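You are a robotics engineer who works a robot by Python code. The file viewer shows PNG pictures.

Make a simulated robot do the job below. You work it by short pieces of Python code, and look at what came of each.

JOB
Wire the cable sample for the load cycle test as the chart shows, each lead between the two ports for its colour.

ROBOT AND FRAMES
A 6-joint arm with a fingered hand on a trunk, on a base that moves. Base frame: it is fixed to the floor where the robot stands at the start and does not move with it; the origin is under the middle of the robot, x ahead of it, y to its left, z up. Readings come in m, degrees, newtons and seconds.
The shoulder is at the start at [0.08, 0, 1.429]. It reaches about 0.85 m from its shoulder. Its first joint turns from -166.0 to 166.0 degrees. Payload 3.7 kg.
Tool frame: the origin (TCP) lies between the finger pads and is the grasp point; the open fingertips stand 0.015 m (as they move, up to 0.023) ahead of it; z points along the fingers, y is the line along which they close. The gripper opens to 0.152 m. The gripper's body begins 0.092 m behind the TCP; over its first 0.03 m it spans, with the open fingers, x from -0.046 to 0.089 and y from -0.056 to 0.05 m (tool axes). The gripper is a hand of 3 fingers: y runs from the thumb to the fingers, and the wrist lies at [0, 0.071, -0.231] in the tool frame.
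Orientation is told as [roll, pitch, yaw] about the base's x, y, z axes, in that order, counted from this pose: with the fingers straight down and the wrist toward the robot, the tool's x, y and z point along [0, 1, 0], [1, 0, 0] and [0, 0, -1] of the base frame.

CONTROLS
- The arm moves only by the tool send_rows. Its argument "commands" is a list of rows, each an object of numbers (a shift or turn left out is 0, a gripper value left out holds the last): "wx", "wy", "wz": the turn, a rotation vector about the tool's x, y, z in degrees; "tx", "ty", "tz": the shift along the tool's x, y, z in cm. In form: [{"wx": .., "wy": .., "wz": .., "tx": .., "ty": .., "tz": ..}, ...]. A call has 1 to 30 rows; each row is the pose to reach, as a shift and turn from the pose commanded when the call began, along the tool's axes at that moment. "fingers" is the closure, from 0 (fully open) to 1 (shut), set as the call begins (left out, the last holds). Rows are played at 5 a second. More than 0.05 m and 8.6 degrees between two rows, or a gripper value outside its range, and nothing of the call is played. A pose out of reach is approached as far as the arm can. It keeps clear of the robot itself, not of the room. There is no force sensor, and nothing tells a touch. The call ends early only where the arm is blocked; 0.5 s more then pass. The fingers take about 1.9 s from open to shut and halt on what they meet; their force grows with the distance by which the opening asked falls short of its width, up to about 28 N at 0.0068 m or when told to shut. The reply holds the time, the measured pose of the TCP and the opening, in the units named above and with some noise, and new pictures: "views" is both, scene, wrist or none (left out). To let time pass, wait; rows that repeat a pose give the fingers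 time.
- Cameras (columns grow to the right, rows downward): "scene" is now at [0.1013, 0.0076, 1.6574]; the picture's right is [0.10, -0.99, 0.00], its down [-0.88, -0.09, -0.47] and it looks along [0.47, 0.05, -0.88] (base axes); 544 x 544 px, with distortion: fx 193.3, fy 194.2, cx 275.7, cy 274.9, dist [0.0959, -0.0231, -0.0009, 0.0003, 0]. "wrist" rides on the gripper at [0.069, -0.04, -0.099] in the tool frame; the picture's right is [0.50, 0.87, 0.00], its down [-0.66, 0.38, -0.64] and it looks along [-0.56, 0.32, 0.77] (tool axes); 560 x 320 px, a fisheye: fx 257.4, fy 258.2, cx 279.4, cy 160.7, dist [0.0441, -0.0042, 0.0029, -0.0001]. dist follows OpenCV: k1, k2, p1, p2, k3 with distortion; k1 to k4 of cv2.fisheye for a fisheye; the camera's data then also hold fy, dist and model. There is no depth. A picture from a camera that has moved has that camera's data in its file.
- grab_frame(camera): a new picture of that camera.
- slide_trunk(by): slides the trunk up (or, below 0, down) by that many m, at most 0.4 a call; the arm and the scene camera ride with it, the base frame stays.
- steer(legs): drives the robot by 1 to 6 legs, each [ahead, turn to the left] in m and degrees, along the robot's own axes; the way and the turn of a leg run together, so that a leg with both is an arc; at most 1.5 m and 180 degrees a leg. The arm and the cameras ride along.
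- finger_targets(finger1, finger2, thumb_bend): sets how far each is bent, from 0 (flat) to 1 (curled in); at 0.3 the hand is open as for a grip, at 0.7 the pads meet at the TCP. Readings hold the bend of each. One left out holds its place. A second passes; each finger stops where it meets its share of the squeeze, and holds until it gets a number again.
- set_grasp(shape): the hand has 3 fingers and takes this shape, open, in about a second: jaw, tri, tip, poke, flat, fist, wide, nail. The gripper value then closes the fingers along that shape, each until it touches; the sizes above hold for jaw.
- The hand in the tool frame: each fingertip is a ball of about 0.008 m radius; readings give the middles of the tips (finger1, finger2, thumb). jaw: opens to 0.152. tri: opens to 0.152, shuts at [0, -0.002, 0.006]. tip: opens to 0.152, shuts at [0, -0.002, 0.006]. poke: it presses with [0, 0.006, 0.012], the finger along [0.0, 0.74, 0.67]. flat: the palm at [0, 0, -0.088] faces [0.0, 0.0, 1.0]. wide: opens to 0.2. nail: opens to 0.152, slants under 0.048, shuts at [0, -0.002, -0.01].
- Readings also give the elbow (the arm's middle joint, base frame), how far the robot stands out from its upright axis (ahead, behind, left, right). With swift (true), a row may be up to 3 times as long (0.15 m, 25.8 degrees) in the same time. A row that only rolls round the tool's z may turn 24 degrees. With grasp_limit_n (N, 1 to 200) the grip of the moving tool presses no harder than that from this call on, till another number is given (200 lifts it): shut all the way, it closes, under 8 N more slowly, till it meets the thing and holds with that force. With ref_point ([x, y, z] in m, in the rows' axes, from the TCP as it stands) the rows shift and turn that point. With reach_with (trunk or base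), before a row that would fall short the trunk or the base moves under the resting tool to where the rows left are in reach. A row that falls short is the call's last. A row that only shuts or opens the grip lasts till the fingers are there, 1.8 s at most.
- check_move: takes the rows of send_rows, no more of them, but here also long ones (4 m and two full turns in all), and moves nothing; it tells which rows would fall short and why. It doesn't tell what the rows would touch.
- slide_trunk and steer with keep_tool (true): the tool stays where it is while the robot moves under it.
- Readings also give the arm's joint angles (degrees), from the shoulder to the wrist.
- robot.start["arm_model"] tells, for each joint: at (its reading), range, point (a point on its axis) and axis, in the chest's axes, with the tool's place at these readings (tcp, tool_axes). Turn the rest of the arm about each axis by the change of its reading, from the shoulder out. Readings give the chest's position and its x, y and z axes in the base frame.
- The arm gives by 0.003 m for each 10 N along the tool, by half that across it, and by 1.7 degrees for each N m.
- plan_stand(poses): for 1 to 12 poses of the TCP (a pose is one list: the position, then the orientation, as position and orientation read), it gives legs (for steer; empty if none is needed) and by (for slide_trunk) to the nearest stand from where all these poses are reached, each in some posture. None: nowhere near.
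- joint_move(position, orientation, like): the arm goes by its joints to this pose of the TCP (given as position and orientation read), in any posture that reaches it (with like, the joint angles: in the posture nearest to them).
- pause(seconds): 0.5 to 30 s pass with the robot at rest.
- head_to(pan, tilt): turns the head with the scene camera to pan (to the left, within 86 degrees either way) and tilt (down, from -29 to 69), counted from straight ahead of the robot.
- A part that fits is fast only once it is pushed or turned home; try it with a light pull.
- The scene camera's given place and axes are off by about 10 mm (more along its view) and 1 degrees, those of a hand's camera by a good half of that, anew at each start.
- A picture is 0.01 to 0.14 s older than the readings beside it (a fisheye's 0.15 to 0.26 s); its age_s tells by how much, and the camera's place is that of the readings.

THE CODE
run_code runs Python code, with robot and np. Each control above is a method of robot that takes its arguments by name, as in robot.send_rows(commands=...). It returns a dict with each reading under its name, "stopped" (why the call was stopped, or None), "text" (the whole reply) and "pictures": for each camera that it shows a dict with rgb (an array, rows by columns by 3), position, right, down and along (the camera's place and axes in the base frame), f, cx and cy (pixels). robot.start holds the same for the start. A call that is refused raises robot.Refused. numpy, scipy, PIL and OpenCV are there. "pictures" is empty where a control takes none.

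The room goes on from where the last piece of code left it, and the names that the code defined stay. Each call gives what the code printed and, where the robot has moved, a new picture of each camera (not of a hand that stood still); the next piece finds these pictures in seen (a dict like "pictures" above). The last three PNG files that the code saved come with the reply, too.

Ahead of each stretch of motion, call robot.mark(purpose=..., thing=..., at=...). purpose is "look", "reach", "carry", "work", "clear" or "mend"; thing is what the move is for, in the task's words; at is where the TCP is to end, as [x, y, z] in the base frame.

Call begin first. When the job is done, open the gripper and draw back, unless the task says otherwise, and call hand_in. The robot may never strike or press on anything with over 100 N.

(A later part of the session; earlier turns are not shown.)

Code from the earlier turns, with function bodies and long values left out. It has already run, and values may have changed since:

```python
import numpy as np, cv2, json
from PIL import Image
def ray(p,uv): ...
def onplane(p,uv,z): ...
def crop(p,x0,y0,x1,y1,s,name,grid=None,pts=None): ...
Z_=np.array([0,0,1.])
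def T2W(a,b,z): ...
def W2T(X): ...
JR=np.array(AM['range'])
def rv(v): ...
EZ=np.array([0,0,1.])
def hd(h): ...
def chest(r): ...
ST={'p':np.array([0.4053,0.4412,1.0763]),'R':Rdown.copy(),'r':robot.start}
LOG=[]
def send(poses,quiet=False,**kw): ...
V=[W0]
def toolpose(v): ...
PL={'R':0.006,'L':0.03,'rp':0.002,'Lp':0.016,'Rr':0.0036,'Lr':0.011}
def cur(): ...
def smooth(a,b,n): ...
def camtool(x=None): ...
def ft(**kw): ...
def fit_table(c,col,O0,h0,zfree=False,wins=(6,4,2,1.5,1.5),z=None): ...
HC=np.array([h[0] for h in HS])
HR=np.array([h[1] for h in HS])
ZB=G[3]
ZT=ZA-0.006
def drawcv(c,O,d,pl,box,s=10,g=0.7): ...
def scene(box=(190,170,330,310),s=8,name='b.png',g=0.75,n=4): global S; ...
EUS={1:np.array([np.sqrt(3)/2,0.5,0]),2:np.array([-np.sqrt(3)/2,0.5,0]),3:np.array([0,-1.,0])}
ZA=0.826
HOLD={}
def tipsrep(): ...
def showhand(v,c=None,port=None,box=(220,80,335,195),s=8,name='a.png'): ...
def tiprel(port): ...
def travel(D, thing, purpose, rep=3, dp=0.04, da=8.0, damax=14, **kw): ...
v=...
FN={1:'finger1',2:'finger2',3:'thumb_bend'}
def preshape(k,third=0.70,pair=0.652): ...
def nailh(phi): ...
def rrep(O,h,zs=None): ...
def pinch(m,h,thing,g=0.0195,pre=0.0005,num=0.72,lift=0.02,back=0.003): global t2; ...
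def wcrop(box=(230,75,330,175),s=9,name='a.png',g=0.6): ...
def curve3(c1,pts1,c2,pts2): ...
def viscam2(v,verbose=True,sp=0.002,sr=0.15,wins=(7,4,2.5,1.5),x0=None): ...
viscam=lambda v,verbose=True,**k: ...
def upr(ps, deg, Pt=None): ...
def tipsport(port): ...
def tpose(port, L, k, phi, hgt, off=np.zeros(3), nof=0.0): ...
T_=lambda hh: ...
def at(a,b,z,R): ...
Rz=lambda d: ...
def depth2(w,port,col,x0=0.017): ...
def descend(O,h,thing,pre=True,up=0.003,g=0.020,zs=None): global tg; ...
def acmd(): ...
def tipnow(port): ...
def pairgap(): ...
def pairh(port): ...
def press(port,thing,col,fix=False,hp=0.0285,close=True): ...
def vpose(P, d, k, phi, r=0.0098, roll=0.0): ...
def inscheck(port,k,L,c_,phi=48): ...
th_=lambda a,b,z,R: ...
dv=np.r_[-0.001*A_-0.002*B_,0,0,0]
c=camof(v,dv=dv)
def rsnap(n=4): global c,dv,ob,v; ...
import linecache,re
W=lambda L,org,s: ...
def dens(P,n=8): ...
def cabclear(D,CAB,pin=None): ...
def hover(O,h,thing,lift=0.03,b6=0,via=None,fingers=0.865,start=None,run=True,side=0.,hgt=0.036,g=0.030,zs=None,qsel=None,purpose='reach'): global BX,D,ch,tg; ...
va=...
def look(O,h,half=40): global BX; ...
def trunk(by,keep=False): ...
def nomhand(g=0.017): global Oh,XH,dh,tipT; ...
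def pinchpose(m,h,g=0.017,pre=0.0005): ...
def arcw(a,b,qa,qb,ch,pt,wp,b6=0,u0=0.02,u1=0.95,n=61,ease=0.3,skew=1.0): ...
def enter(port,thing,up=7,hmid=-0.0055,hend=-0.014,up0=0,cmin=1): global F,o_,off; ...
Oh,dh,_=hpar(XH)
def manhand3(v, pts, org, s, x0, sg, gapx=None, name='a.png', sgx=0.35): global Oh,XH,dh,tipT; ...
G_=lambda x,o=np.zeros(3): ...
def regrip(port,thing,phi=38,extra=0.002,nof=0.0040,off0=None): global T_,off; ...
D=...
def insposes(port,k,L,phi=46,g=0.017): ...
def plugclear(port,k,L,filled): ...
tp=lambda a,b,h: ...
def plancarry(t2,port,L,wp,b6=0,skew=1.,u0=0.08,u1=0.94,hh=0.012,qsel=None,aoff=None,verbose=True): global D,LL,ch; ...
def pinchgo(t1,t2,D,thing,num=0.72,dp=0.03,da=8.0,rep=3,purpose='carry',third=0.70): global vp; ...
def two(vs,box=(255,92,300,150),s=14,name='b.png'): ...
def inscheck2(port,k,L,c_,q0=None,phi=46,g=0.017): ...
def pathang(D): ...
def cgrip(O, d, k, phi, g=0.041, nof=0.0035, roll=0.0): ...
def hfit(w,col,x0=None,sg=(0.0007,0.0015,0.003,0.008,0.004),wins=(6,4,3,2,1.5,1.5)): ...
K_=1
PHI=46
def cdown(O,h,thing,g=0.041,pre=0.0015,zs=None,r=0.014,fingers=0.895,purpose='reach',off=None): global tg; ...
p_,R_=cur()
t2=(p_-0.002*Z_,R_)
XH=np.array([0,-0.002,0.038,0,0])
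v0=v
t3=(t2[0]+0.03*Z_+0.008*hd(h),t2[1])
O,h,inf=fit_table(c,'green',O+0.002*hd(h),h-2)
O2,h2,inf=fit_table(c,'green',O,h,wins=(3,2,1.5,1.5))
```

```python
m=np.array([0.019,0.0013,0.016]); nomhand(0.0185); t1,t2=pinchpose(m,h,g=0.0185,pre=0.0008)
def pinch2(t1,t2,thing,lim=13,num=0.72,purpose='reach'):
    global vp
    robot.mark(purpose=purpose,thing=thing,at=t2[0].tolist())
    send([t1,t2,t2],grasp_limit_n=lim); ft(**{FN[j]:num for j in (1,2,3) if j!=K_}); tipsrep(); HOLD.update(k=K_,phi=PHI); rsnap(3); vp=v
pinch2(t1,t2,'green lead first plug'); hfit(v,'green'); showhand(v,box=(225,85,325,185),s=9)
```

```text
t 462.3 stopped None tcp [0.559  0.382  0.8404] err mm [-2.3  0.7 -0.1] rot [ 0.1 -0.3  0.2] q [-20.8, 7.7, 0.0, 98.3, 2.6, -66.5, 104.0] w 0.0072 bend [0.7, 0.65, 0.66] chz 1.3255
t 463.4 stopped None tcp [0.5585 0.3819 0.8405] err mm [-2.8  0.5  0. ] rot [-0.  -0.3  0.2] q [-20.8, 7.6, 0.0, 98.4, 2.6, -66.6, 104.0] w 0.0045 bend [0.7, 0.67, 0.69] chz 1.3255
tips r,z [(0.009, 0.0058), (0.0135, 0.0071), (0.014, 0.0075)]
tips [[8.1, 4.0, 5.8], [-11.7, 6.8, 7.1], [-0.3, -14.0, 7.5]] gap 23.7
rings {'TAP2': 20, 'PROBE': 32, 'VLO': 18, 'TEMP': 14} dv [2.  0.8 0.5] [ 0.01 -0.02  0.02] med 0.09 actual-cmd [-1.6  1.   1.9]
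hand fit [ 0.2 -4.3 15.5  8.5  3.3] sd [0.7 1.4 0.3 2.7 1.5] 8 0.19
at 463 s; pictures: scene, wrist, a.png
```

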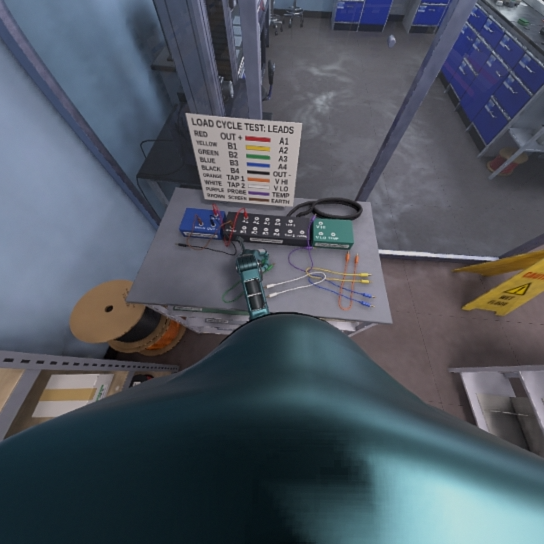

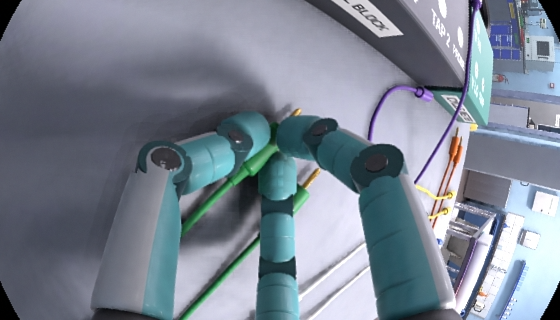

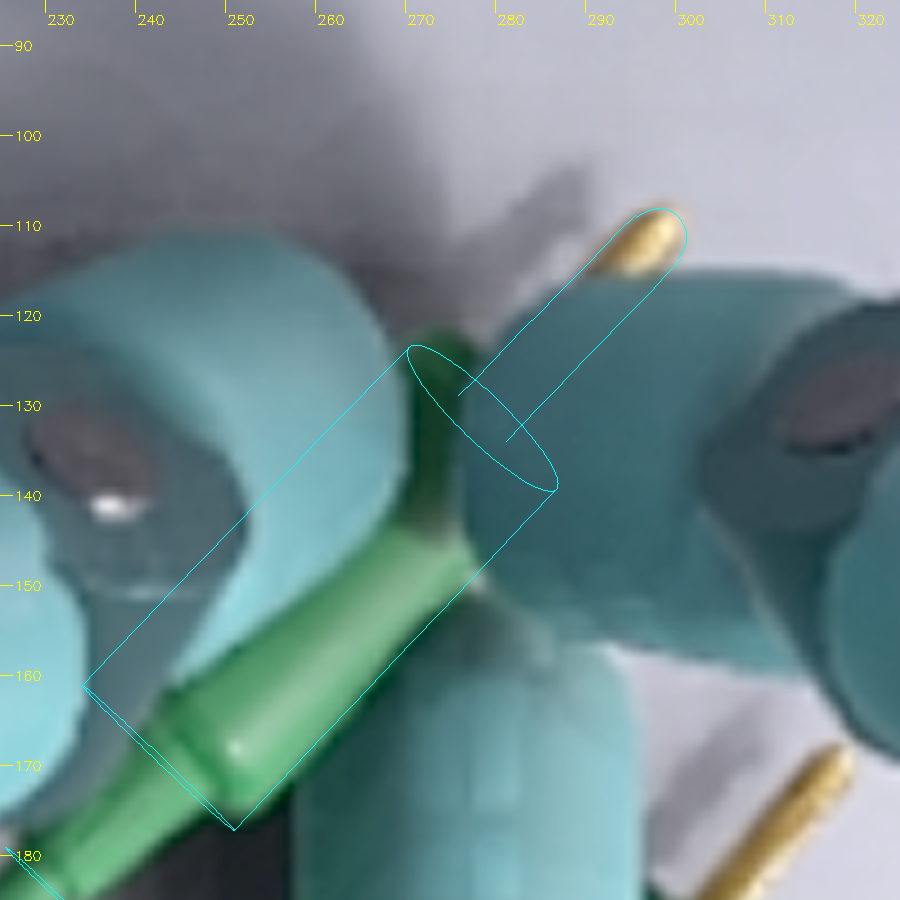

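```python
pts=dict(apex=[(672,201),(688,215)],pin=[(600,258),(640,215),(660,262)],front=[(435,328),(470,337)],side=[(440,622),(350,715),(270,800)],back=[(235,812),(190,755),(165,705)])
manhand3(v,pts,(225,85),9,(0,-0.0025,0.017,0,0),(0.0007,0.0007,0.003,0.002,0.003),name=None); showhand(v,box=(225,85,325,185),s=9); XT=XH.copy()
p,R=toolpose(v); R=rv(dv[3:])@R; print('on table: O',W2T(p+dv[:3]+R@Oh),'dir',W2T(R@dh))
port='A3'; ch=chest(ST['r'])
for L in (240,245,250): print(L,inscheck2(port,1,L,ch))
m_,c_=plancarry(t2,port,246,[(0.575,0.384,0.875),(0.635,0.387,0.935),(0.715,0.389,0.948)],u0=0.1,aoff=T2W(0.001,0,0)); print(pathang(D)); DC=D
```

```text
manfit [ 0.7 -3.  16.9  3.1  0.8] sd [0.3 0.5 0.2 0.6 0.5] rms 0.59
on table: O [0.5747 0.3724 0.8272] dir [ 0.8081 -0.5863  0.0566]
240 [(1, [6, 41, 0, 44, 63, -32, 152], 164, 32), (17, [6, 41, 0, 44, -117, 32, -28], -15, 31)]
245 [(12, [7, 47, 0, 33, 74, -36, 138], 151, 35), (15, [7, 47, 0, 33, -106, 36, -42], -28, 35)]
250 []
[[0.591, 0.361, 0.826], [0.596, 0.363, 0.852], [0.603, 0.363, 0.872], [0.615, 0.363, 0.889], [0.631, 0.364, 0.901], [0.649, 0.367, 0.911], [0.671, 0.371, 0.917], [0.693, 0.378, 0.919], [0.716, 0.384, 0.915], [0.736, 0.388, 0.903], [0.757, 0.389, 0.885]]
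q end [  8.  46.   0.  37.  75. -39. 141.] margin 17.4 min|q6| 39.0 {'table': (9, 12, 2), 'box': (10, 24, 60), 'chart': (31, 16, 60), 'plugs': (85, 6, 60)}
115.52650370165688
at 463 s; pictures: a.png
```

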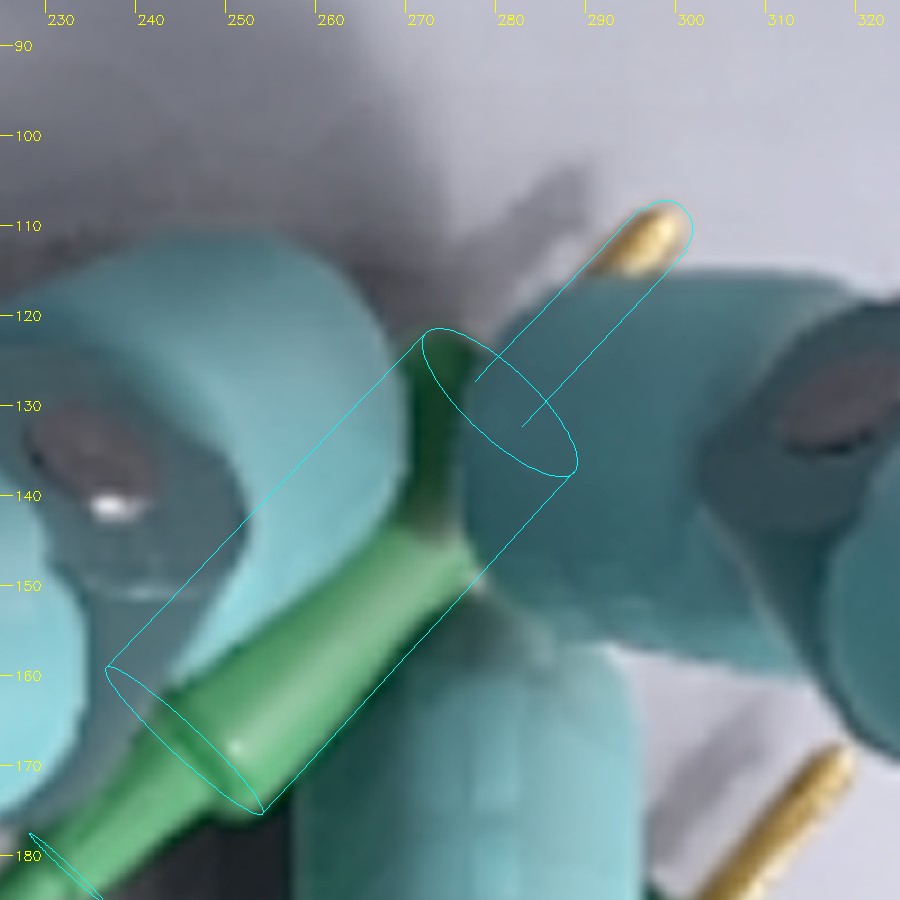

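```python
def carry(D,thing,dp=0.03,da=8.0,rep=3,purpose='carry'):
    global va
    ok=travel(D,thing,purpose,dp=dp,da=da,rep=rep,views='wrist'); va=ST['r']['pictures'].get('wrist'); tipsrep(); rsnap(3); return ok
def trip(vs,box=(235,90,320,185),s=5,name='b.png',g=0.7):
    Image.fromarray((255*(np.hstack([crop(w,*box,s,None,10) for w in vs])/255.)**g).astype(np.uint8)).save(name)
if carry(DC,'green lead first plug'):
    trip([vp,va,v]); showhand(v,c,port,box=(235,75,335,185),s=8); tiprel(port)
```

```text
t 467.5 stopped None tcp [0.7475 0.3745 0.9188] err mm [-2.   0.5 -1.3] rot [ 0.  -0.1 -0. ] q [8.1, 45.3, 0.0, 37.5, 74.5, -39.2, 140.9] w 0.0024 bend [0.7, 0.7, 0.7] chz 1.3255
tips [[8.1, 4.0, 5.8], [-8.2, 3.7, 5.2], [0.4, -11.3, 7.8]] gap 17.5
rings {'B1': 34, 'B4': 36, 'TAP2': 19, 'A2': 23, 'A3': 36, 'A4': 36} dv [ 3.2 -3.2 -1.4] [0.29 0.14 0.29] med 0.15 actual-cmd [ 0.1 -2.3 -1. ]
tip rel port [-1.1 -2.1 11.1] tilt deg [-0.2  0.3]
at 468 s; pictures: scene, wrist, b.png, a.png
```

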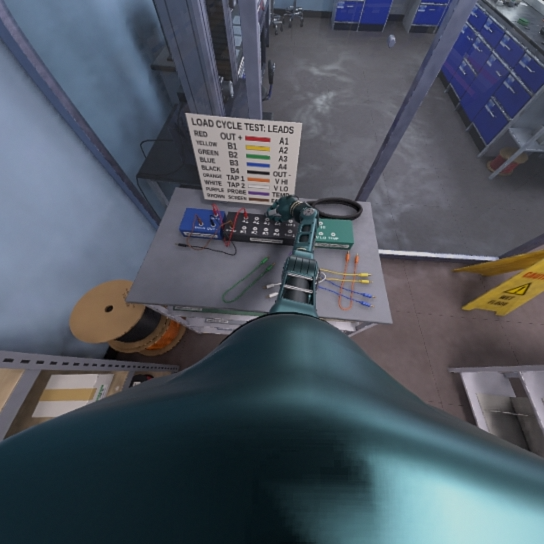

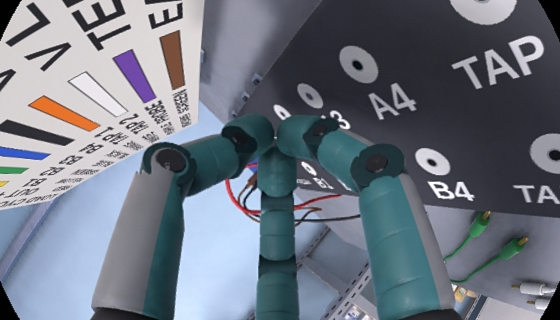

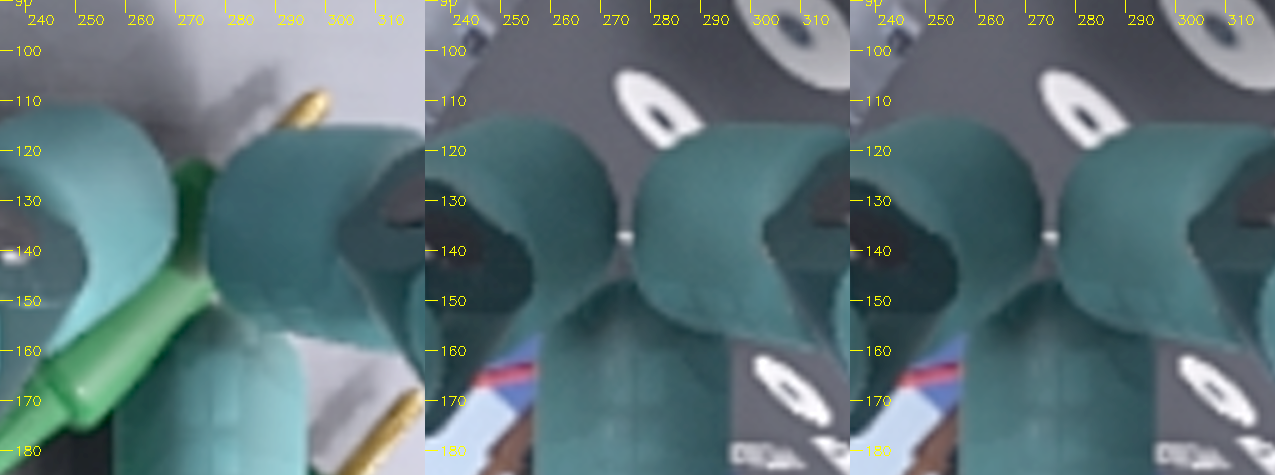

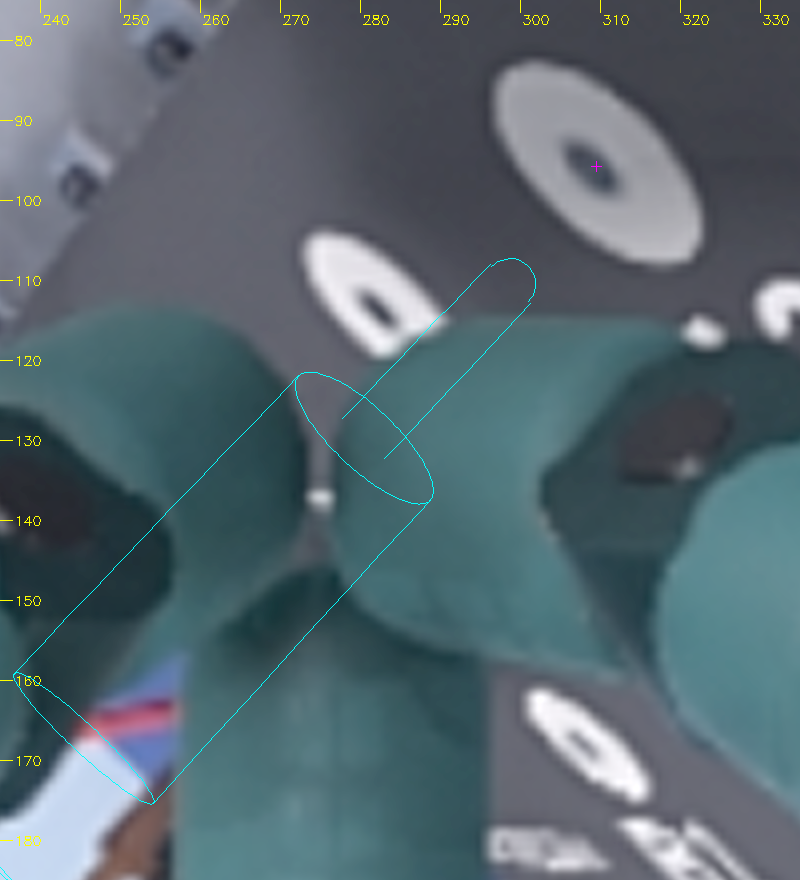

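```python
for i,w in enumerate(V):
    if 'r' not in w or 'cmd' not in w: continue
    try: p,R=toolpose(w)
    except Exception: continue
    t=np.array(w['r']['fingertips']); X=p+t@R.T; a_=W2T(p)[0]; zs=ZB if a_>0.66 else ZT; hs=(X[:,2]-zs)*1000
    if hs.min()<15 and hs.min()>-5:
        tilt=np.degrees(np.arcsin(-R[2,2])); c_,dv_,ob_=viscam(w,False) if w['r']['time']>60 else (None,np.zeros(6),{})
        print(i,w['r']['time'],'box' if zs==ZB else 'tab','phi',round(tilt),'h',(hs+dv_[2]*1000).round(1),'r',(np.hypot(t[:,0],t[:,1])*1000).round(1),'z',(t[:,2]*1000).round(1),'lag',round((p+dv_[:3]-w['cmd'][0])[2]*1000,1),'rings',sum(ob_.values()))
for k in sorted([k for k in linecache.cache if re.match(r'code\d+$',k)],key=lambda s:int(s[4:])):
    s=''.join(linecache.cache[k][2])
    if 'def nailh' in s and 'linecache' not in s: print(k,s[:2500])
```

```text
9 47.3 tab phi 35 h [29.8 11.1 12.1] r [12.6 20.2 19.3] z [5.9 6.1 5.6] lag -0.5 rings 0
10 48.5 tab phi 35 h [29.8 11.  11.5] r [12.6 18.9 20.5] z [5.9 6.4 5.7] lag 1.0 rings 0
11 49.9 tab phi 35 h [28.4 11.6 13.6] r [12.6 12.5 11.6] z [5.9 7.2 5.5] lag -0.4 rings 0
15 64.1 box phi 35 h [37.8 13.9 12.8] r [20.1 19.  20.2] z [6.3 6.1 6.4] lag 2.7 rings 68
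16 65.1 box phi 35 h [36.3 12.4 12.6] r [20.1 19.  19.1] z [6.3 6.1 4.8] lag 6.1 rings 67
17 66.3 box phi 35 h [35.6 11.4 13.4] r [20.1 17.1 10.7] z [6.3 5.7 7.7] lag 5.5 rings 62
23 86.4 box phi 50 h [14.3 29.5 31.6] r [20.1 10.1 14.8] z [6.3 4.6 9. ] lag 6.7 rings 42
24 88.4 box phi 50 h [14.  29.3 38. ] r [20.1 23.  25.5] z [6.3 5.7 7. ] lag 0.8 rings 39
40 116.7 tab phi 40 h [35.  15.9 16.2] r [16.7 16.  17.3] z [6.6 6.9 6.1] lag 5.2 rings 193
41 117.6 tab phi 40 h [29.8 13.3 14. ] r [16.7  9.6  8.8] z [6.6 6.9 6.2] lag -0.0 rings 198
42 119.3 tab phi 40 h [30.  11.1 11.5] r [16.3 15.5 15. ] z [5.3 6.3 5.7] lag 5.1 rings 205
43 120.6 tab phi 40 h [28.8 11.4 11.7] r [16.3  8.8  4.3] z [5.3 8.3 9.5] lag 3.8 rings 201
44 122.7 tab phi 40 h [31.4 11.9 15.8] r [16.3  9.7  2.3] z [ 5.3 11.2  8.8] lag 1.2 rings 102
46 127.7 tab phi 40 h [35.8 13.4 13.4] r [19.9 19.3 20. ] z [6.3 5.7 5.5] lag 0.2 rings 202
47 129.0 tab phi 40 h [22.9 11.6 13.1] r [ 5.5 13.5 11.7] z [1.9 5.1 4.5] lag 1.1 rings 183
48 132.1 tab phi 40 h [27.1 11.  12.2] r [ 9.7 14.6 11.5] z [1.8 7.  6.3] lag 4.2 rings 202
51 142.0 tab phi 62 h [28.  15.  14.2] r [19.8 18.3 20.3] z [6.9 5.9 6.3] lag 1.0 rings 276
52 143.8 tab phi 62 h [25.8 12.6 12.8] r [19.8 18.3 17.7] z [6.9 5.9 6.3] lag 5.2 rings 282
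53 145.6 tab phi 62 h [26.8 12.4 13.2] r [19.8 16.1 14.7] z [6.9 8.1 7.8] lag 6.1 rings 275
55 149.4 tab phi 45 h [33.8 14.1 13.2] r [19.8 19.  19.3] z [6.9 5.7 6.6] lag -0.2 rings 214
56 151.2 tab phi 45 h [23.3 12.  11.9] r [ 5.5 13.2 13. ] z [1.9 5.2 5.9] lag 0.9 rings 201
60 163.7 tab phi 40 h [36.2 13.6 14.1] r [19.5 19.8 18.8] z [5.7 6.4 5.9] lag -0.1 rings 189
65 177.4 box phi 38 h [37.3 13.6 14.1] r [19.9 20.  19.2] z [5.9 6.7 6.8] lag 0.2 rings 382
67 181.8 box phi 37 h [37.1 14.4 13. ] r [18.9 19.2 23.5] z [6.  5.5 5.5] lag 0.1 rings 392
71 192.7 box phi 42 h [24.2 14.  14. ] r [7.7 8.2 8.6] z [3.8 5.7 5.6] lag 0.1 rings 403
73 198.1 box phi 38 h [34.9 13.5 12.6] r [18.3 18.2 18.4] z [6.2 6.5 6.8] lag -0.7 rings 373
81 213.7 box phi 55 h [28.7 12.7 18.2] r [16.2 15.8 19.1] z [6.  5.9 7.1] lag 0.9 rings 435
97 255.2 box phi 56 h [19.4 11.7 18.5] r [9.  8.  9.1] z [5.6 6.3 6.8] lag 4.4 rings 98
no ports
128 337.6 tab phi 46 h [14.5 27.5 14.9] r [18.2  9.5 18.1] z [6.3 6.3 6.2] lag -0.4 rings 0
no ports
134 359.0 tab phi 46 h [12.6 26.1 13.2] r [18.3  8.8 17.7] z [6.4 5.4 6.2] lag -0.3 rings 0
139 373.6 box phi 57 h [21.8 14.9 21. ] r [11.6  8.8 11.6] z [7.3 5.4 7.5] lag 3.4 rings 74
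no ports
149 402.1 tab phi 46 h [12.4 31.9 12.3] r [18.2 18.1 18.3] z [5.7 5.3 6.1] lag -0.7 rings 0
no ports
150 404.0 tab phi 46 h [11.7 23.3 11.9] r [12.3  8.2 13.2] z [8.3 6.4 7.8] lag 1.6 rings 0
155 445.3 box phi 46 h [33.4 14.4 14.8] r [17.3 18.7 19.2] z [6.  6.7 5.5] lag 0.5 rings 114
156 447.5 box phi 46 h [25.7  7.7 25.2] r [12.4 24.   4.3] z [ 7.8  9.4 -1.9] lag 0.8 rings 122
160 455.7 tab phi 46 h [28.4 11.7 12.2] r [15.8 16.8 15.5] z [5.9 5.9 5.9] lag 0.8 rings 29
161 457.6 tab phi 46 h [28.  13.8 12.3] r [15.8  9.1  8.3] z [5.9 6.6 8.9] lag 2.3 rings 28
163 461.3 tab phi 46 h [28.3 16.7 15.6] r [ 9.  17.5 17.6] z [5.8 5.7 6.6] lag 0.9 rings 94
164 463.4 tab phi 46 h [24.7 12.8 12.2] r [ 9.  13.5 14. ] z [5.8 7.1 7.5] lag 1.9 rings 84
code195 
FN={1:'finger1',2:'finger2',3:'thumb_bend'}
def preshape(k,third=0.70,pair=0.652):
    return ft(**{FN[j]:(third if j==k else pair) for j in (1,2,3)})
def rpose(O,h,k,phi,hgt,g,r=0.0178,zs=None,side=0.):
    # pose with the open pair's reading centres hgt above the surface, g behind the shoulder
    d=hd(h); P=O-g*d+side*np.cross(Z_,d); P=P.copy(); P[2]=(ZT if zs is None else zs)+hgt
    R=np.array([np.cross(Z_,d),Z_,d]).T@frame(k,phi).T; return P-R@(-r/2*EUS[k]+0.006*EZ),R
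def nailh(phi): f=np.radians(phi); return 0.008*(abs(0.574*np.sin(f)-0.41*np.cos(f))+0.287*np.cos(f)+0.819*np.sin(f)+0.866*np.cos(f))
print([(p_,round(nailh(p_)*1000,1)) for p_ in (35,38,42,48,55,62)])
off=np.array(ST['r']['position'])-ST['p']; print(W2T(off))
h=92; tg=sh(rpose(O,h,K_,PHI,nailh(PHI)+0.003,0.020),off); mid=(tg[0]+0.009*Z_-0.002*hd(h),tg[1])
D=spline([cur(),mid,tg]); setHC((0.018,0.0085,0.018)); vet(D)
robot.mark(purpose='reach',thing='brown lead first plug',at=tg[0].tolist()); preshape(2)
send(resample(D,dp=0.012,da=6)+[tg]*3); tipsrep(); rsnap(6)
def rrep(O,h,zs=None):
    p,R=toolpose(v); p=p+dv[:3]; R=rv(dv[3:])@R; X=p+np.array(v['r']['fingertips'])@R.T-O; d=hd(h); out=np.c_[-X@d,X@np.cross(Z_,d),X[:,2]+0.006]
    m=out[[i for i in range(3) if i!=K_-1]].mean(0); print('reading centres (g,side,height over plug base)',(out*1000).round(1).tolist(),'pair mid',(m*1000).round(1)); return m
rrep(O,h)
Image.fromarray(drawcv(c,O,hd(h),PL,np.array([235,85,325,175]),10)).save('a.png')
at 468 s; pictures: none, as the robot has not moved
```

```python
rsnap(8)
X=onplane(c,np.array([[484.,218.],[474,236],[520,244],[503,254]]),ZA); print(W2T(X).round(4))
Og1,hg1,inf=fit_table(c,'green',X[0],-35); print(W2T(Og1),hg1,inf['n'],inf['rms'])
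o=drawcv(c,Og1,hd(hg1),PL,np.array([440,195,545,290]),9); Image.fromarray(o).save('a.png')
scene((215,205,315,315),9,'b.png',n=8,g=0.8)
```

```text
rings {'B1': 33, 'B4': 36, 'TAP2': 19, 'A2': 23, 'A3': 36, 'A4': 36} dv [ 3.2 -3.2 -1.4] [0.3  0.14 0.29] med 0.15 actual-cmd [ 0.1 -2.3 -1. ]
[[0.5797 0.368  0.826 ]
 [0.5437 0.3914 0.826 ]
 [0.5446 0.34   0.826 ]
 [0.5176 0.3642 0.826 ]]
[0.5772 0.3705 0.826 ] -37.482608474148236 32 0.3522494706616513
at 468 s; pictures: a.png, b.png
```

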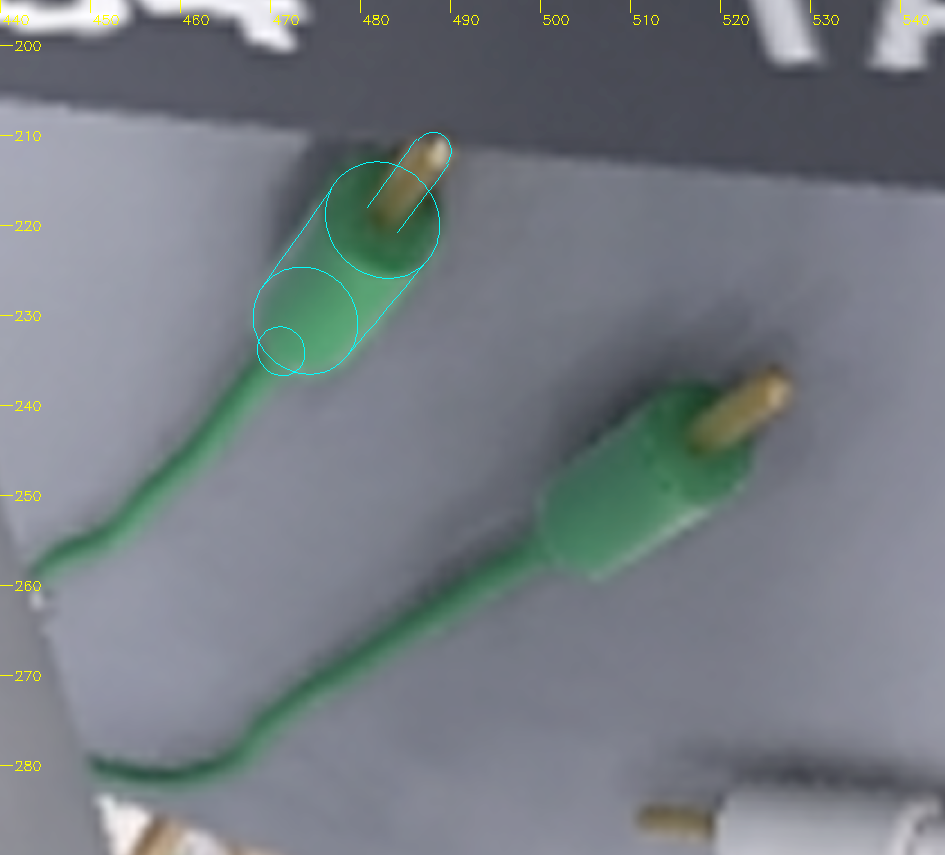

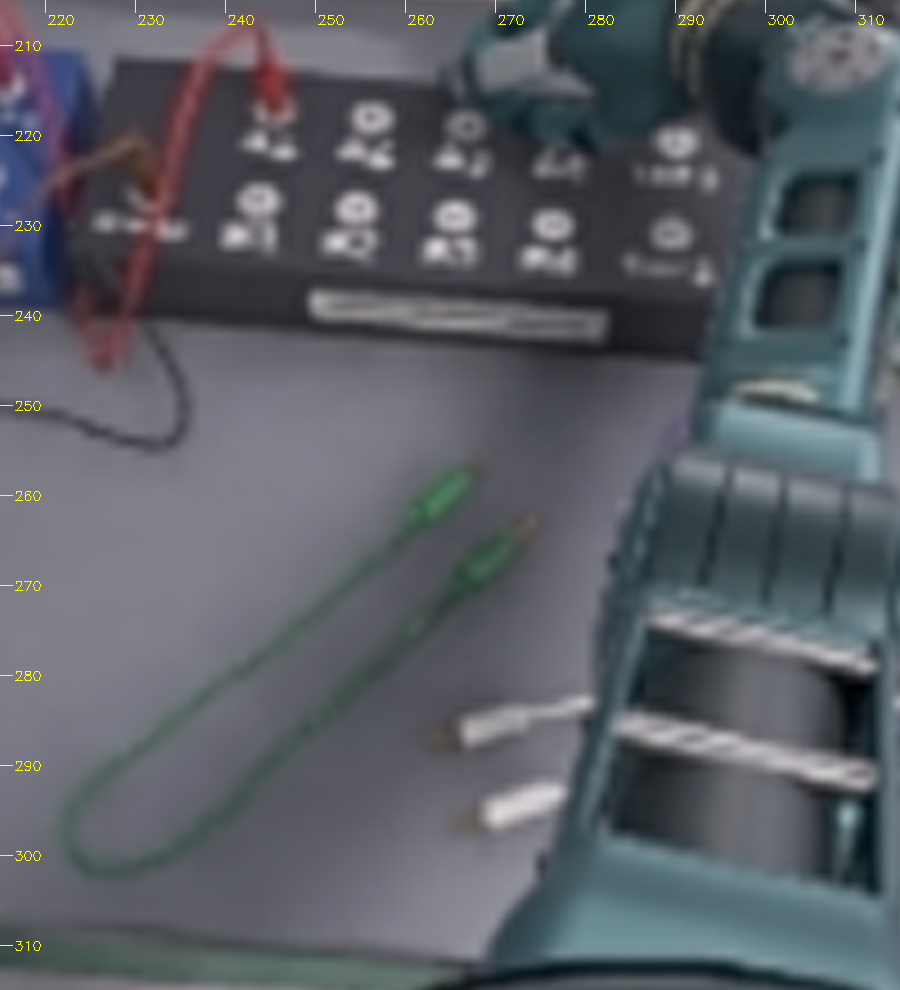

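```python
S=robot.grab_frame(camera='scene')['pictures']['scene']
im=Image.fromarray(S['rgb']).crop((110,60,440,330)).resize((1320,1080),Image.LANCZOS); im.save('a.png')
print(S['position'],S['along'])
```

```text
[0.2425 0.2088 1.5536] [ 0.4379 -0.1766 -0.8815]
at 468 s; pictures: a.png
```

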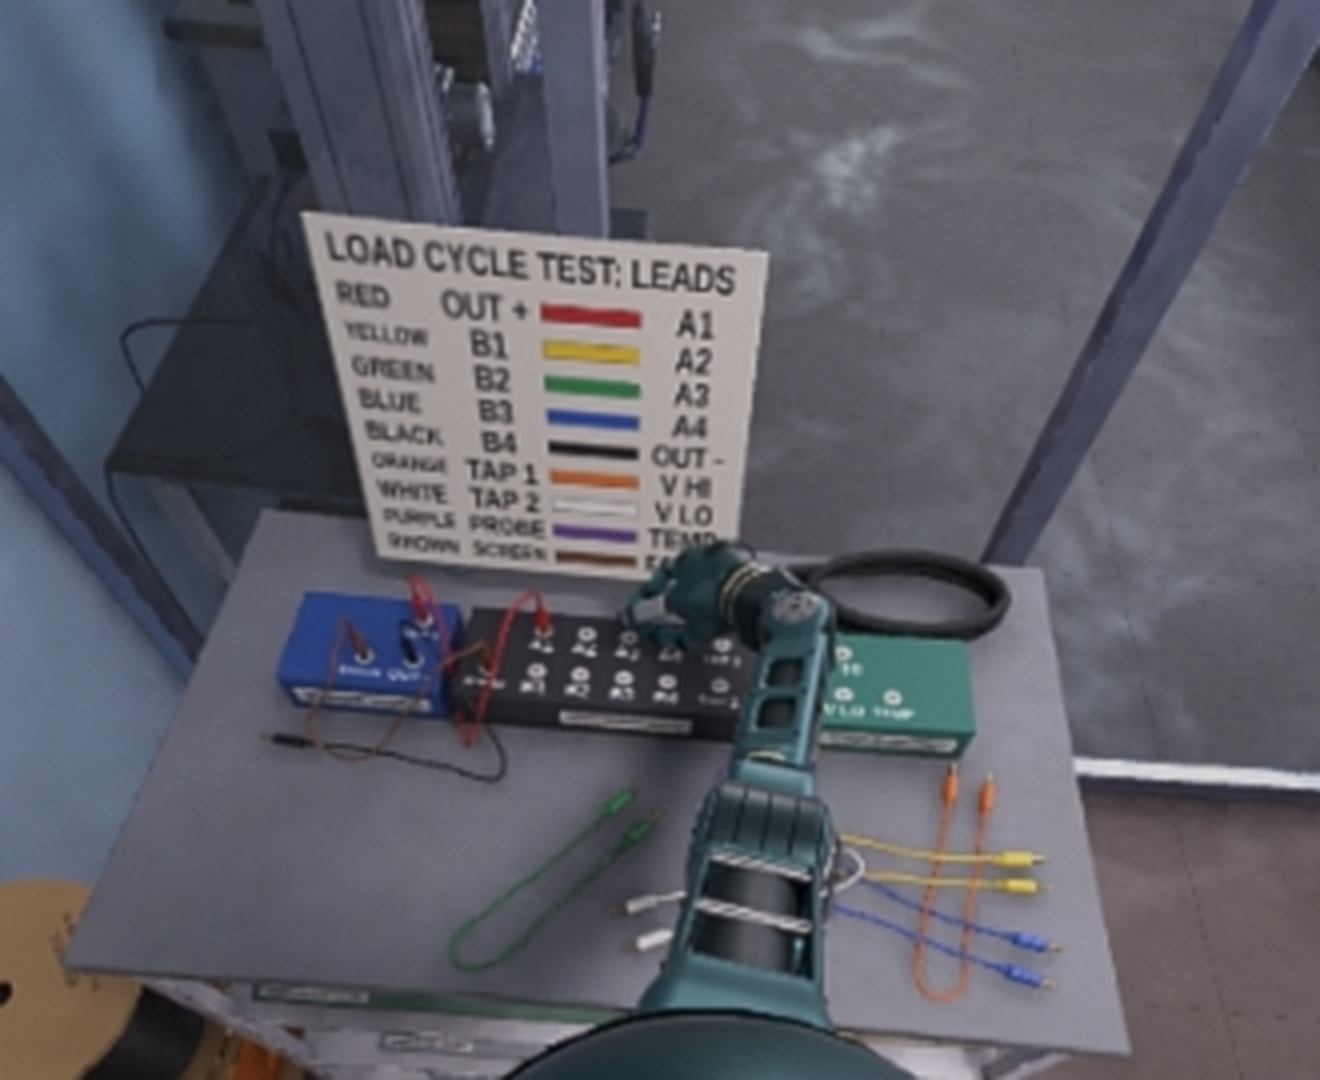

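```python
print(len(LOG)); print(LOG[-1]['text'])
for i,r in enumerate(LOG):
    t=np.array(r.get('fingertips',np.zeros((3,3))))
    if 'nail' in r.get('text','') or t[:,2].min()<0.002:
        print(i,r.get('time'),(t*1000).round(1).tolist(),r.get('opening'),'nail' in r.get('text',''))
```

```text
200
time: 467.5
position: [0.8358, -0.0203, 0.9188]
orientation: [-45.3, 21.6, 148.6]
grip_width: 0.0024
shape: fingers
bend: [0.7, 0.7, 0.7]
fingertips: [[0.0081, 0.004, 0.0058], [-0.0082, 0.0037, 0.0052], [0.0004, -0.0113, 0.0078]]
joint angles: [8.1, 45.3, 0.0, 37.5, 74.5, -39.2, 140.9]
elbow: [0.4359, 0.055, 1.1098]
joints allow a turn about the tool's z of: [10.0, -10.0]
trunk travel left (down, up): [-0.686, 0.154]
robot x, y, heading: [0.1508, 0.2495, -27.5]
stands out: [0.776, 0.268, 0.304, 0.304]
chest position: [0.1507, 0.2498, 1.3255]
chest axes: [[0.8842, -0.4671, 0.0002], [0.4671, 0.8842, 0.0], [-0.0002, 0.0001, 1.0]]
head pan, tilt: [5.9, 61.8]
46 129.0 [[4.6, 3.1, 1.9], [-11.6, 7.0, 5.1], [0.8, -11.7, 4.5]] None False
47 130.9 [[8.1, 5.4, 1.8], [-14.1, 8.4, 5.9], [0.1, -14.7, 5.1]] None False
48 132.1 [[8.1, 5.4, 1.8], [-12.4, 7.8, 7.0], [-0.3, -11.5, 6.3]] None False
49 133.2 [[8.1, 5.4, 1.8], [-10.5, 6.3, 6.9], [0.2, -10.0, 5.5]] None False
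50 134.3 [[8.1, 5.4, 1.8], [-10.5, 6.3, 6.9], [-0.4, -11.3, 6.3]] None False
51 138.2 [[21.1, 11.8, -9.6], [-22.0, 12.6, -10.0], [0.9, -24.8, -9.8]] None True
57 150.7 [[4.2, 1.8, 1.7], [-11.8, 6.0, 5.2], [0.0, -13.0, 4.8]] None False
62 165.0 [[2.6, 1.1, 0.4], [-9.9, 5.5, 3.7], [-0.1, -13.3, 3.9]] None False
63 166.7 [[1.9, 1.1, 1.2], [-10.2, 5.7, 4.8], [0.2, -12.0, 4.9]] None False
72 184.5 [[2.4, 1.2, 1.2], [-12.1, 7.3, 6.2], [-0.6, -12.5, 6.6]] None False
121 274.8 [[-11.9, -6.7, -6.4], [-21.0, 12.4, 5.8], [-0.4, -8.8, 5.9]] None False
188 447.5 [[10.8, 6.1, 7.8], [-20.7, 12.1, 9.4], [-0.5, 4.3, -1.9]] None False
189 451.8 [[9.8, 6.1, 7.0], [-9.7, 4.8, 6.5], [-0.2, 4.5, -6.2]] None False
at 468 s; pictures: none, as the robot has not moved
```

```python
for i in range(48,58):
    r=LOG[i]; print(i,r['time'],r['position'],r['orientation'],r.get('shape'),r.get('grip_width'),r.get('bend'),(np.array(r['fingertips'])*1000).round(1).tolist())
print(robot.start.keys()); print(robot.start['arm_model']); print(JR)
print(HC.round(3).tolist(),HR)
print([n for n in dir(robot) if not n.startswith('_')])
```

```text
48 132.1 [0.7205, 0.1374, 0.8387] [46.4, -22.5, -114.4] fingers 0.0037 [0.71, 0.66, 0.68] [[8.1, 5.4, 1.8], [-12.4, 7.8, 7.0], [-0.3, -11.5, 6.3]]
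49 133.2 [0.7246, 0.1357, 0.8638] [46.0, -22.4, -114.1] fingers 0.0028 [0.71, 0.68, 0.69] [[8.1, 5.4, 1.8], [-10.5, 6.3, 6.9], [0.2, -10.0, 5.5]]
50 134.3 [0.7199, 0.1397, 0.8758] [26.5, -14.5, -107.8] fingers 0.0028 [0.71, 0.68, 0.69] [[8.1, 5.4, 1.8], [-10.5, 6.3, 6.9], [-0.4, -11.3, 6.3]]
51 138.2 [0.72, 0.1399, 0.876] [26.6, -14.5, -107.8] nail 0.0338 [0.67, 0.66, 0.53] [[21.1, 11.8, -9.6], [-22.0, 12.6, -10.0], [0.9, -24.8, -9.8]]
52 142.0 [0.725, 0.1305, 0.8432] [24.8, -13.6, -110.1] jaw 0.0221 [0.64, 0.64, 0.64] [[17.1, 9.9, 6.9], [-16.1, 8.6, 5.9], [-0.7, -20.3, 6.3]]
53 143.3 [0.7271, 0.1304, 0.8407] [25.3, -13.5, -110.1] jaw 0.0213 [0.64, 0.65, 0.64] [[17.1, 9.9, 6.9], [-16.1, 8.6, 5.9], [0.0, -17.7, 6.3]]
54 145.1 [0.7265, 0.1301, 0.84] [25.3, -13.6, -110.3] fingers 0.0139 [0.64, 0.65, 0.69] [[17.1, 9.9, 6.9], [-13.9, 8.1, 8.1], [0.2, -14.7, 7.8]]
55 147.0 [0.7275, 0.1309, 0.8575] [24.8, -13.5, -110.0] fingers 0.0134 [0.64, 0.62, 0.7] [[17.1, 9.9, 6.9], [-19.3, 11.1, 9.1], [0.4, -13.9, 10.0]]
56 148.9 [0.7265, 0.1333, 0.8429] [41.0, -20.9, -115.0] jaw 0.0205 [0.64, 0.64, 0.65] [[17.1, 9.9, 6.9], [-16.3, 9.8, 5.7], [0.2, -19.3, 6.6]]
57 150.7 [0.7255, 0.1325, 0.8385] [41.0, -20.8, -115.1] jaw 0.0124 [0.73, 0.68, 0.67] [[4.2, 1.8, 1.7], [-11.8, 6.0, 5.2], [0.0, -13.0, 4.8]]
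dict_keys(['stopped', 'text', 'time', 'position', 'orientation', 'grip_width', 'shape', 'bend', 'fingertips', 'joint angles', 'elbow', 'trunk travel left (down, up)', 'robot x, y, heading', 'stands out', 'chest position', 'chest axes', 'head pan, tilt', 'pictures', 'arm_model'])
{'at': [-48.12, 69.46, 0.0, 20.25, 31.92, -115.17, 55.34], 'range': [[-164.0, 164.0], [-66.0, 124.0], [0.0, 0.0], [2.0, 147.0], [-164.0, 164.0], [-115.0, 55.0], [-172.0, 172.0]], 'point': [[0.08, -0.0002, 0.0983], [0.08, -0.0002, 0.0001], [0.144, 0.0712, -0.0358], [0.3015, 0.2469, -0.0868], [0.3573, 0.3091, -0.1223], [0.4761, 0.4416, -0.1231], [0.4311, 0.4416, -0.1768]], 'axis': [[0.0, 0.0002, -1.0], [0.7445, -0.6676, -0.0001], [0.0, 0.0, 0.0], [0.7445, -0.6676, -0.0001], [0.6676, 0.7445, -0.0049], [0.6302, -0.5685, -0.5289], [-0.6428, 0.0002, -0.7661]], 'slides': [False, False, False, False, False, False, False], 'tcp': [0.4054, 0.4417, -0.3537], 'tool_axes': [[0.0, 1.0, 0.0002], [1.0, 0.0, 0.0], [0.0, 0.0002, -1.0]]}
[[-164.  164.]
 [ -66.  124.]
 [   0.    0.]
 [   2.  147.]
 [-164.  164.]
 [-115.   55.]
 [-172.  172.]]
[[0.009, 0.005, 0.01], [0.016, 0.009, 0.001], [0.024, 0.014, -0.006], [0.03, 0.017, -0.022], [0.039, 0.023, -0.037], [0.037, 0.021, -0.068], [-0.012, 0.007, 0.01], [-0.019, 0.011, 0.001], [-0.027, 0.015, -0.006], [-0.033, 0.019, -0.022], [-0.041, 0.024, -0.037], [-0.038, 0.022, -0.068], [0.0, -0.014, 0.01], [0.0, -0.022, 0.001], [0.0, -0.031, -0.006], [0.0, -0.038, -0.022], [0.0, -0.047, -0.037], [0.0, -0.044, -0.068], [0.0, 0.0, -0.115], [0.074, -0.04, -0.104], [0.0, 0.02, -0.17], [0.0, 0.071, -0.231]] [0.009  0.01   0.0105 0.0105 0.012  0.012  0.009  0.01   0.0105 0.0105 0.012  0.012  0.009  0.01   0.0105 0.0105 0.012  0.012  0.052  0.022  0.048  0.06  ]
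['Refused', 'start']
at 468 s; pictures: none, as the robot has not moved
```

```python
idx=[(i,x['r'].get('time'),x['r'].get('shape')) for i,x in enumerate(V) if 'r' in x]
print(len(V)); print([t for t in idx if t[1] and 125<t[1]<155])
ni=[t[0] for t in idx if t[2]=='nail']; print(ni)
if ni:
    a=Image.fromarray((255*(V[ni[0]]['rgb']/255.)**0.6).astype(np.uint8)).crop((170,40,420,260)).resize((1250,1100),Image.LANCZOS); a.save('a.png')
    a=Image.fromarray((255*(V[ni[-1]+1]['rgb']/255.)**0.6).astype(np.uint8)).crop((170,40,420,260)).resize((1250,1100),Image.LANCZOS); a.save('b.png')
```

```text
167
[(45, 126.0, 'jaw'), (46, 127.7, 'jaw'), (47, 129.0, 'jaw'), (48, 132.1, 'fingers'), (49, 133.2, 'fingers'), (50, 138.2, 'nail'), (51, 142.0, 'jaw'), (52, 143.8, 'jaw'), (53, 145.6, 'fingers'), (54, 147.0, 'fingers'), (55, 149.4, 'jaw'), (56, 151.2, 'jaw'), (57, 152.9, 'jaw')]
[50]
at 468 s; pictures: a.png, b.png
```

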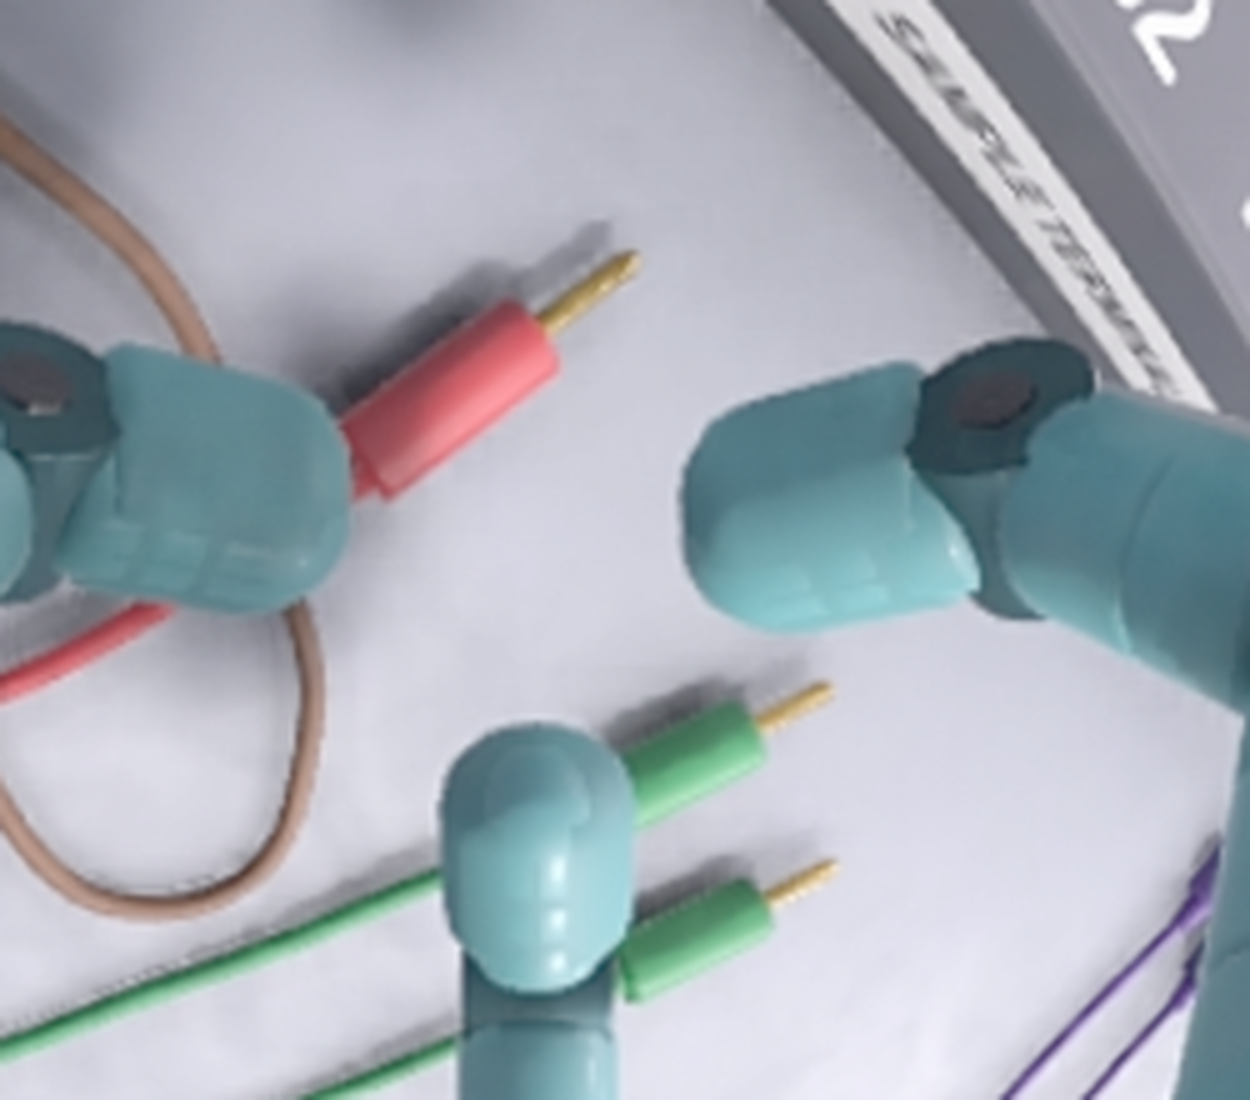

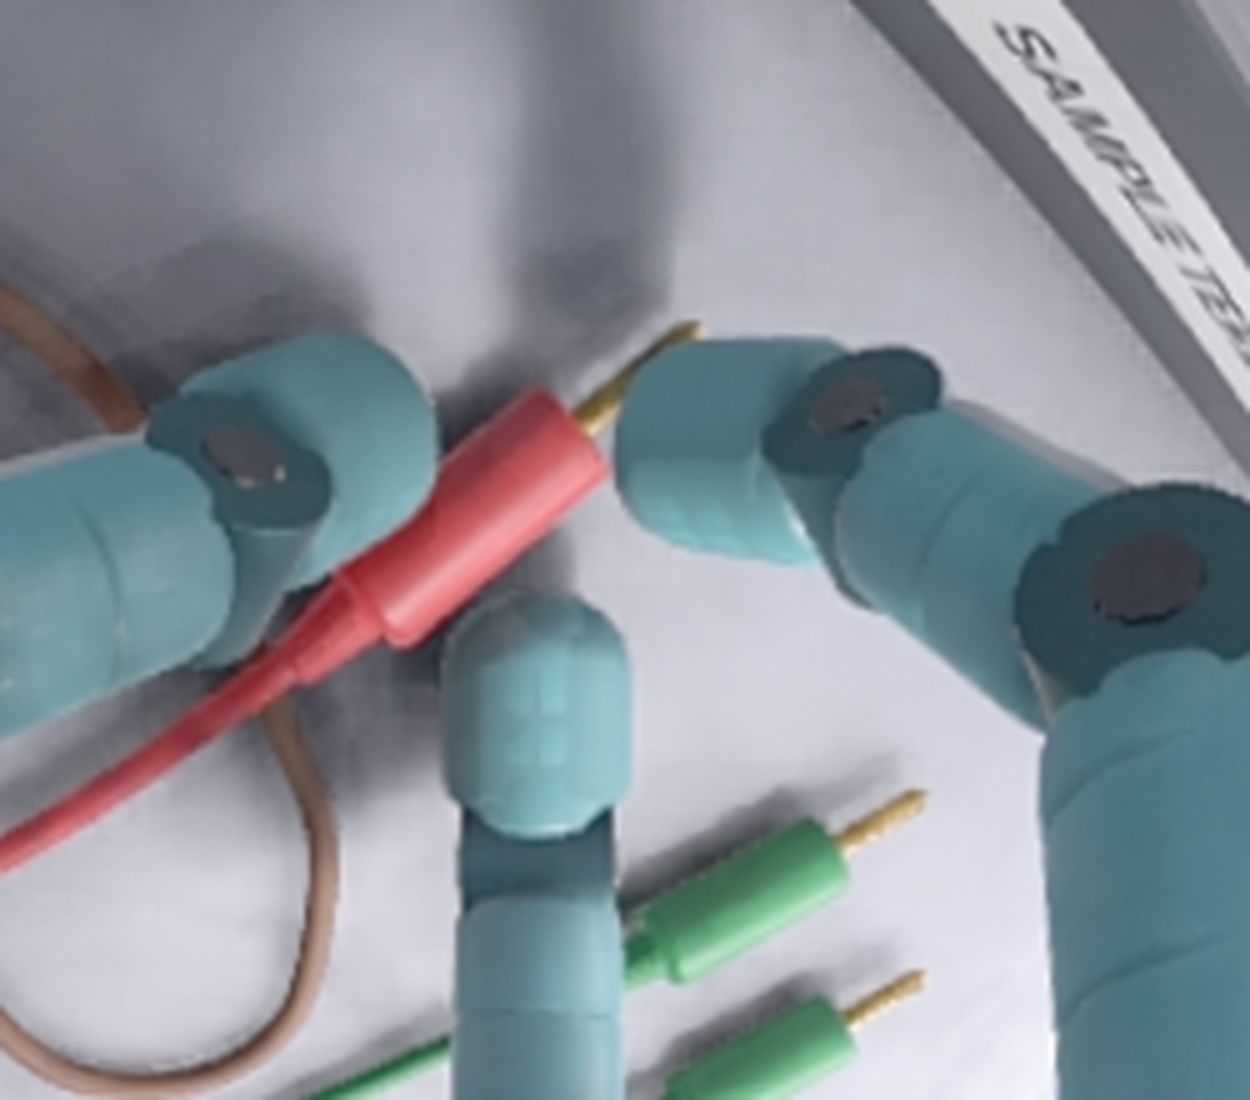

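```python
ct=camtool()
def hub(px,k,w):
    uv=np.array([[170+px[0]/5,40+px[1]/5]]); d=ray(ct,uv)[0]; e=EUS[k]; a=np.cross(EZ,e); s=np.sign(a@ct['position']); a=a*s
    t=(w-a@ct['position'])/(a@d); X=ct['position']+t*d; return np.array([X@e,X[2]])*1000
for w in (0.007,0.0085,0.010):
    print(w,'nail f1 DIP',hub((993,400),1,w).round(1),'th DIP',hub((35,380),3,w).round(1),'| jaw f1 DIP',hub((848,405),1,w).round(1),'PIP',hub((1147,575),1,w).round(1),'th DIP',hub((240,455),3,w).round(1))
print('nail tips',V[50]['r']['fingertips'],'jaw',V[51]['r']['fingertips'])
Image.fromarray((255*(V[50]['rgb']/255.)**0.6).astype(np.uint8)).resize((1400,800),Image.LANCZOS).save('a.png')
Image.fromarray((255*(V[51]['rgb']/255.)**0.6).astype(np.uint8)).resize((1400,800),Image.LANCZOS).save('b.png')
```

```text
0.007 nail f1 DIP [46.  -9.7] th DIP [50.  -9.9] | jaw f1 DIP [34.8 -1.9] PIP [ 49.9 -34.2] th DIP [32.3 -7.9]
0.0085 nail f1 DIP [ 45.9 -11.8] th DIP [ 49.7 -11.9] | jaw f1 DIP [34.9 -4.1] PIP [ 49.7 -35.6] th DIP [ 32.4 -10. ]
0.01 nail f1 DIP [ 45.7 -13.8] th DIP [ 49.5 -14. ] | jaw f1 DIP [35.1 -6.4] PIP [ 49.4 -37.1] th DIP [ 32.6 -12.1]
nail tips [[0.0211, 0.0118, -0.0096], [-0.022, 0.0126, -0.01], [0.0009, -0.0248, -0.0098]] jaw [[0.0171, 0.0099, 0.0069], [-0.0161, 0.0086, 0.0059], [-0.0007, -0.0203, 0.0063]]
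at 468 s; pictures: a.png, b.png
```

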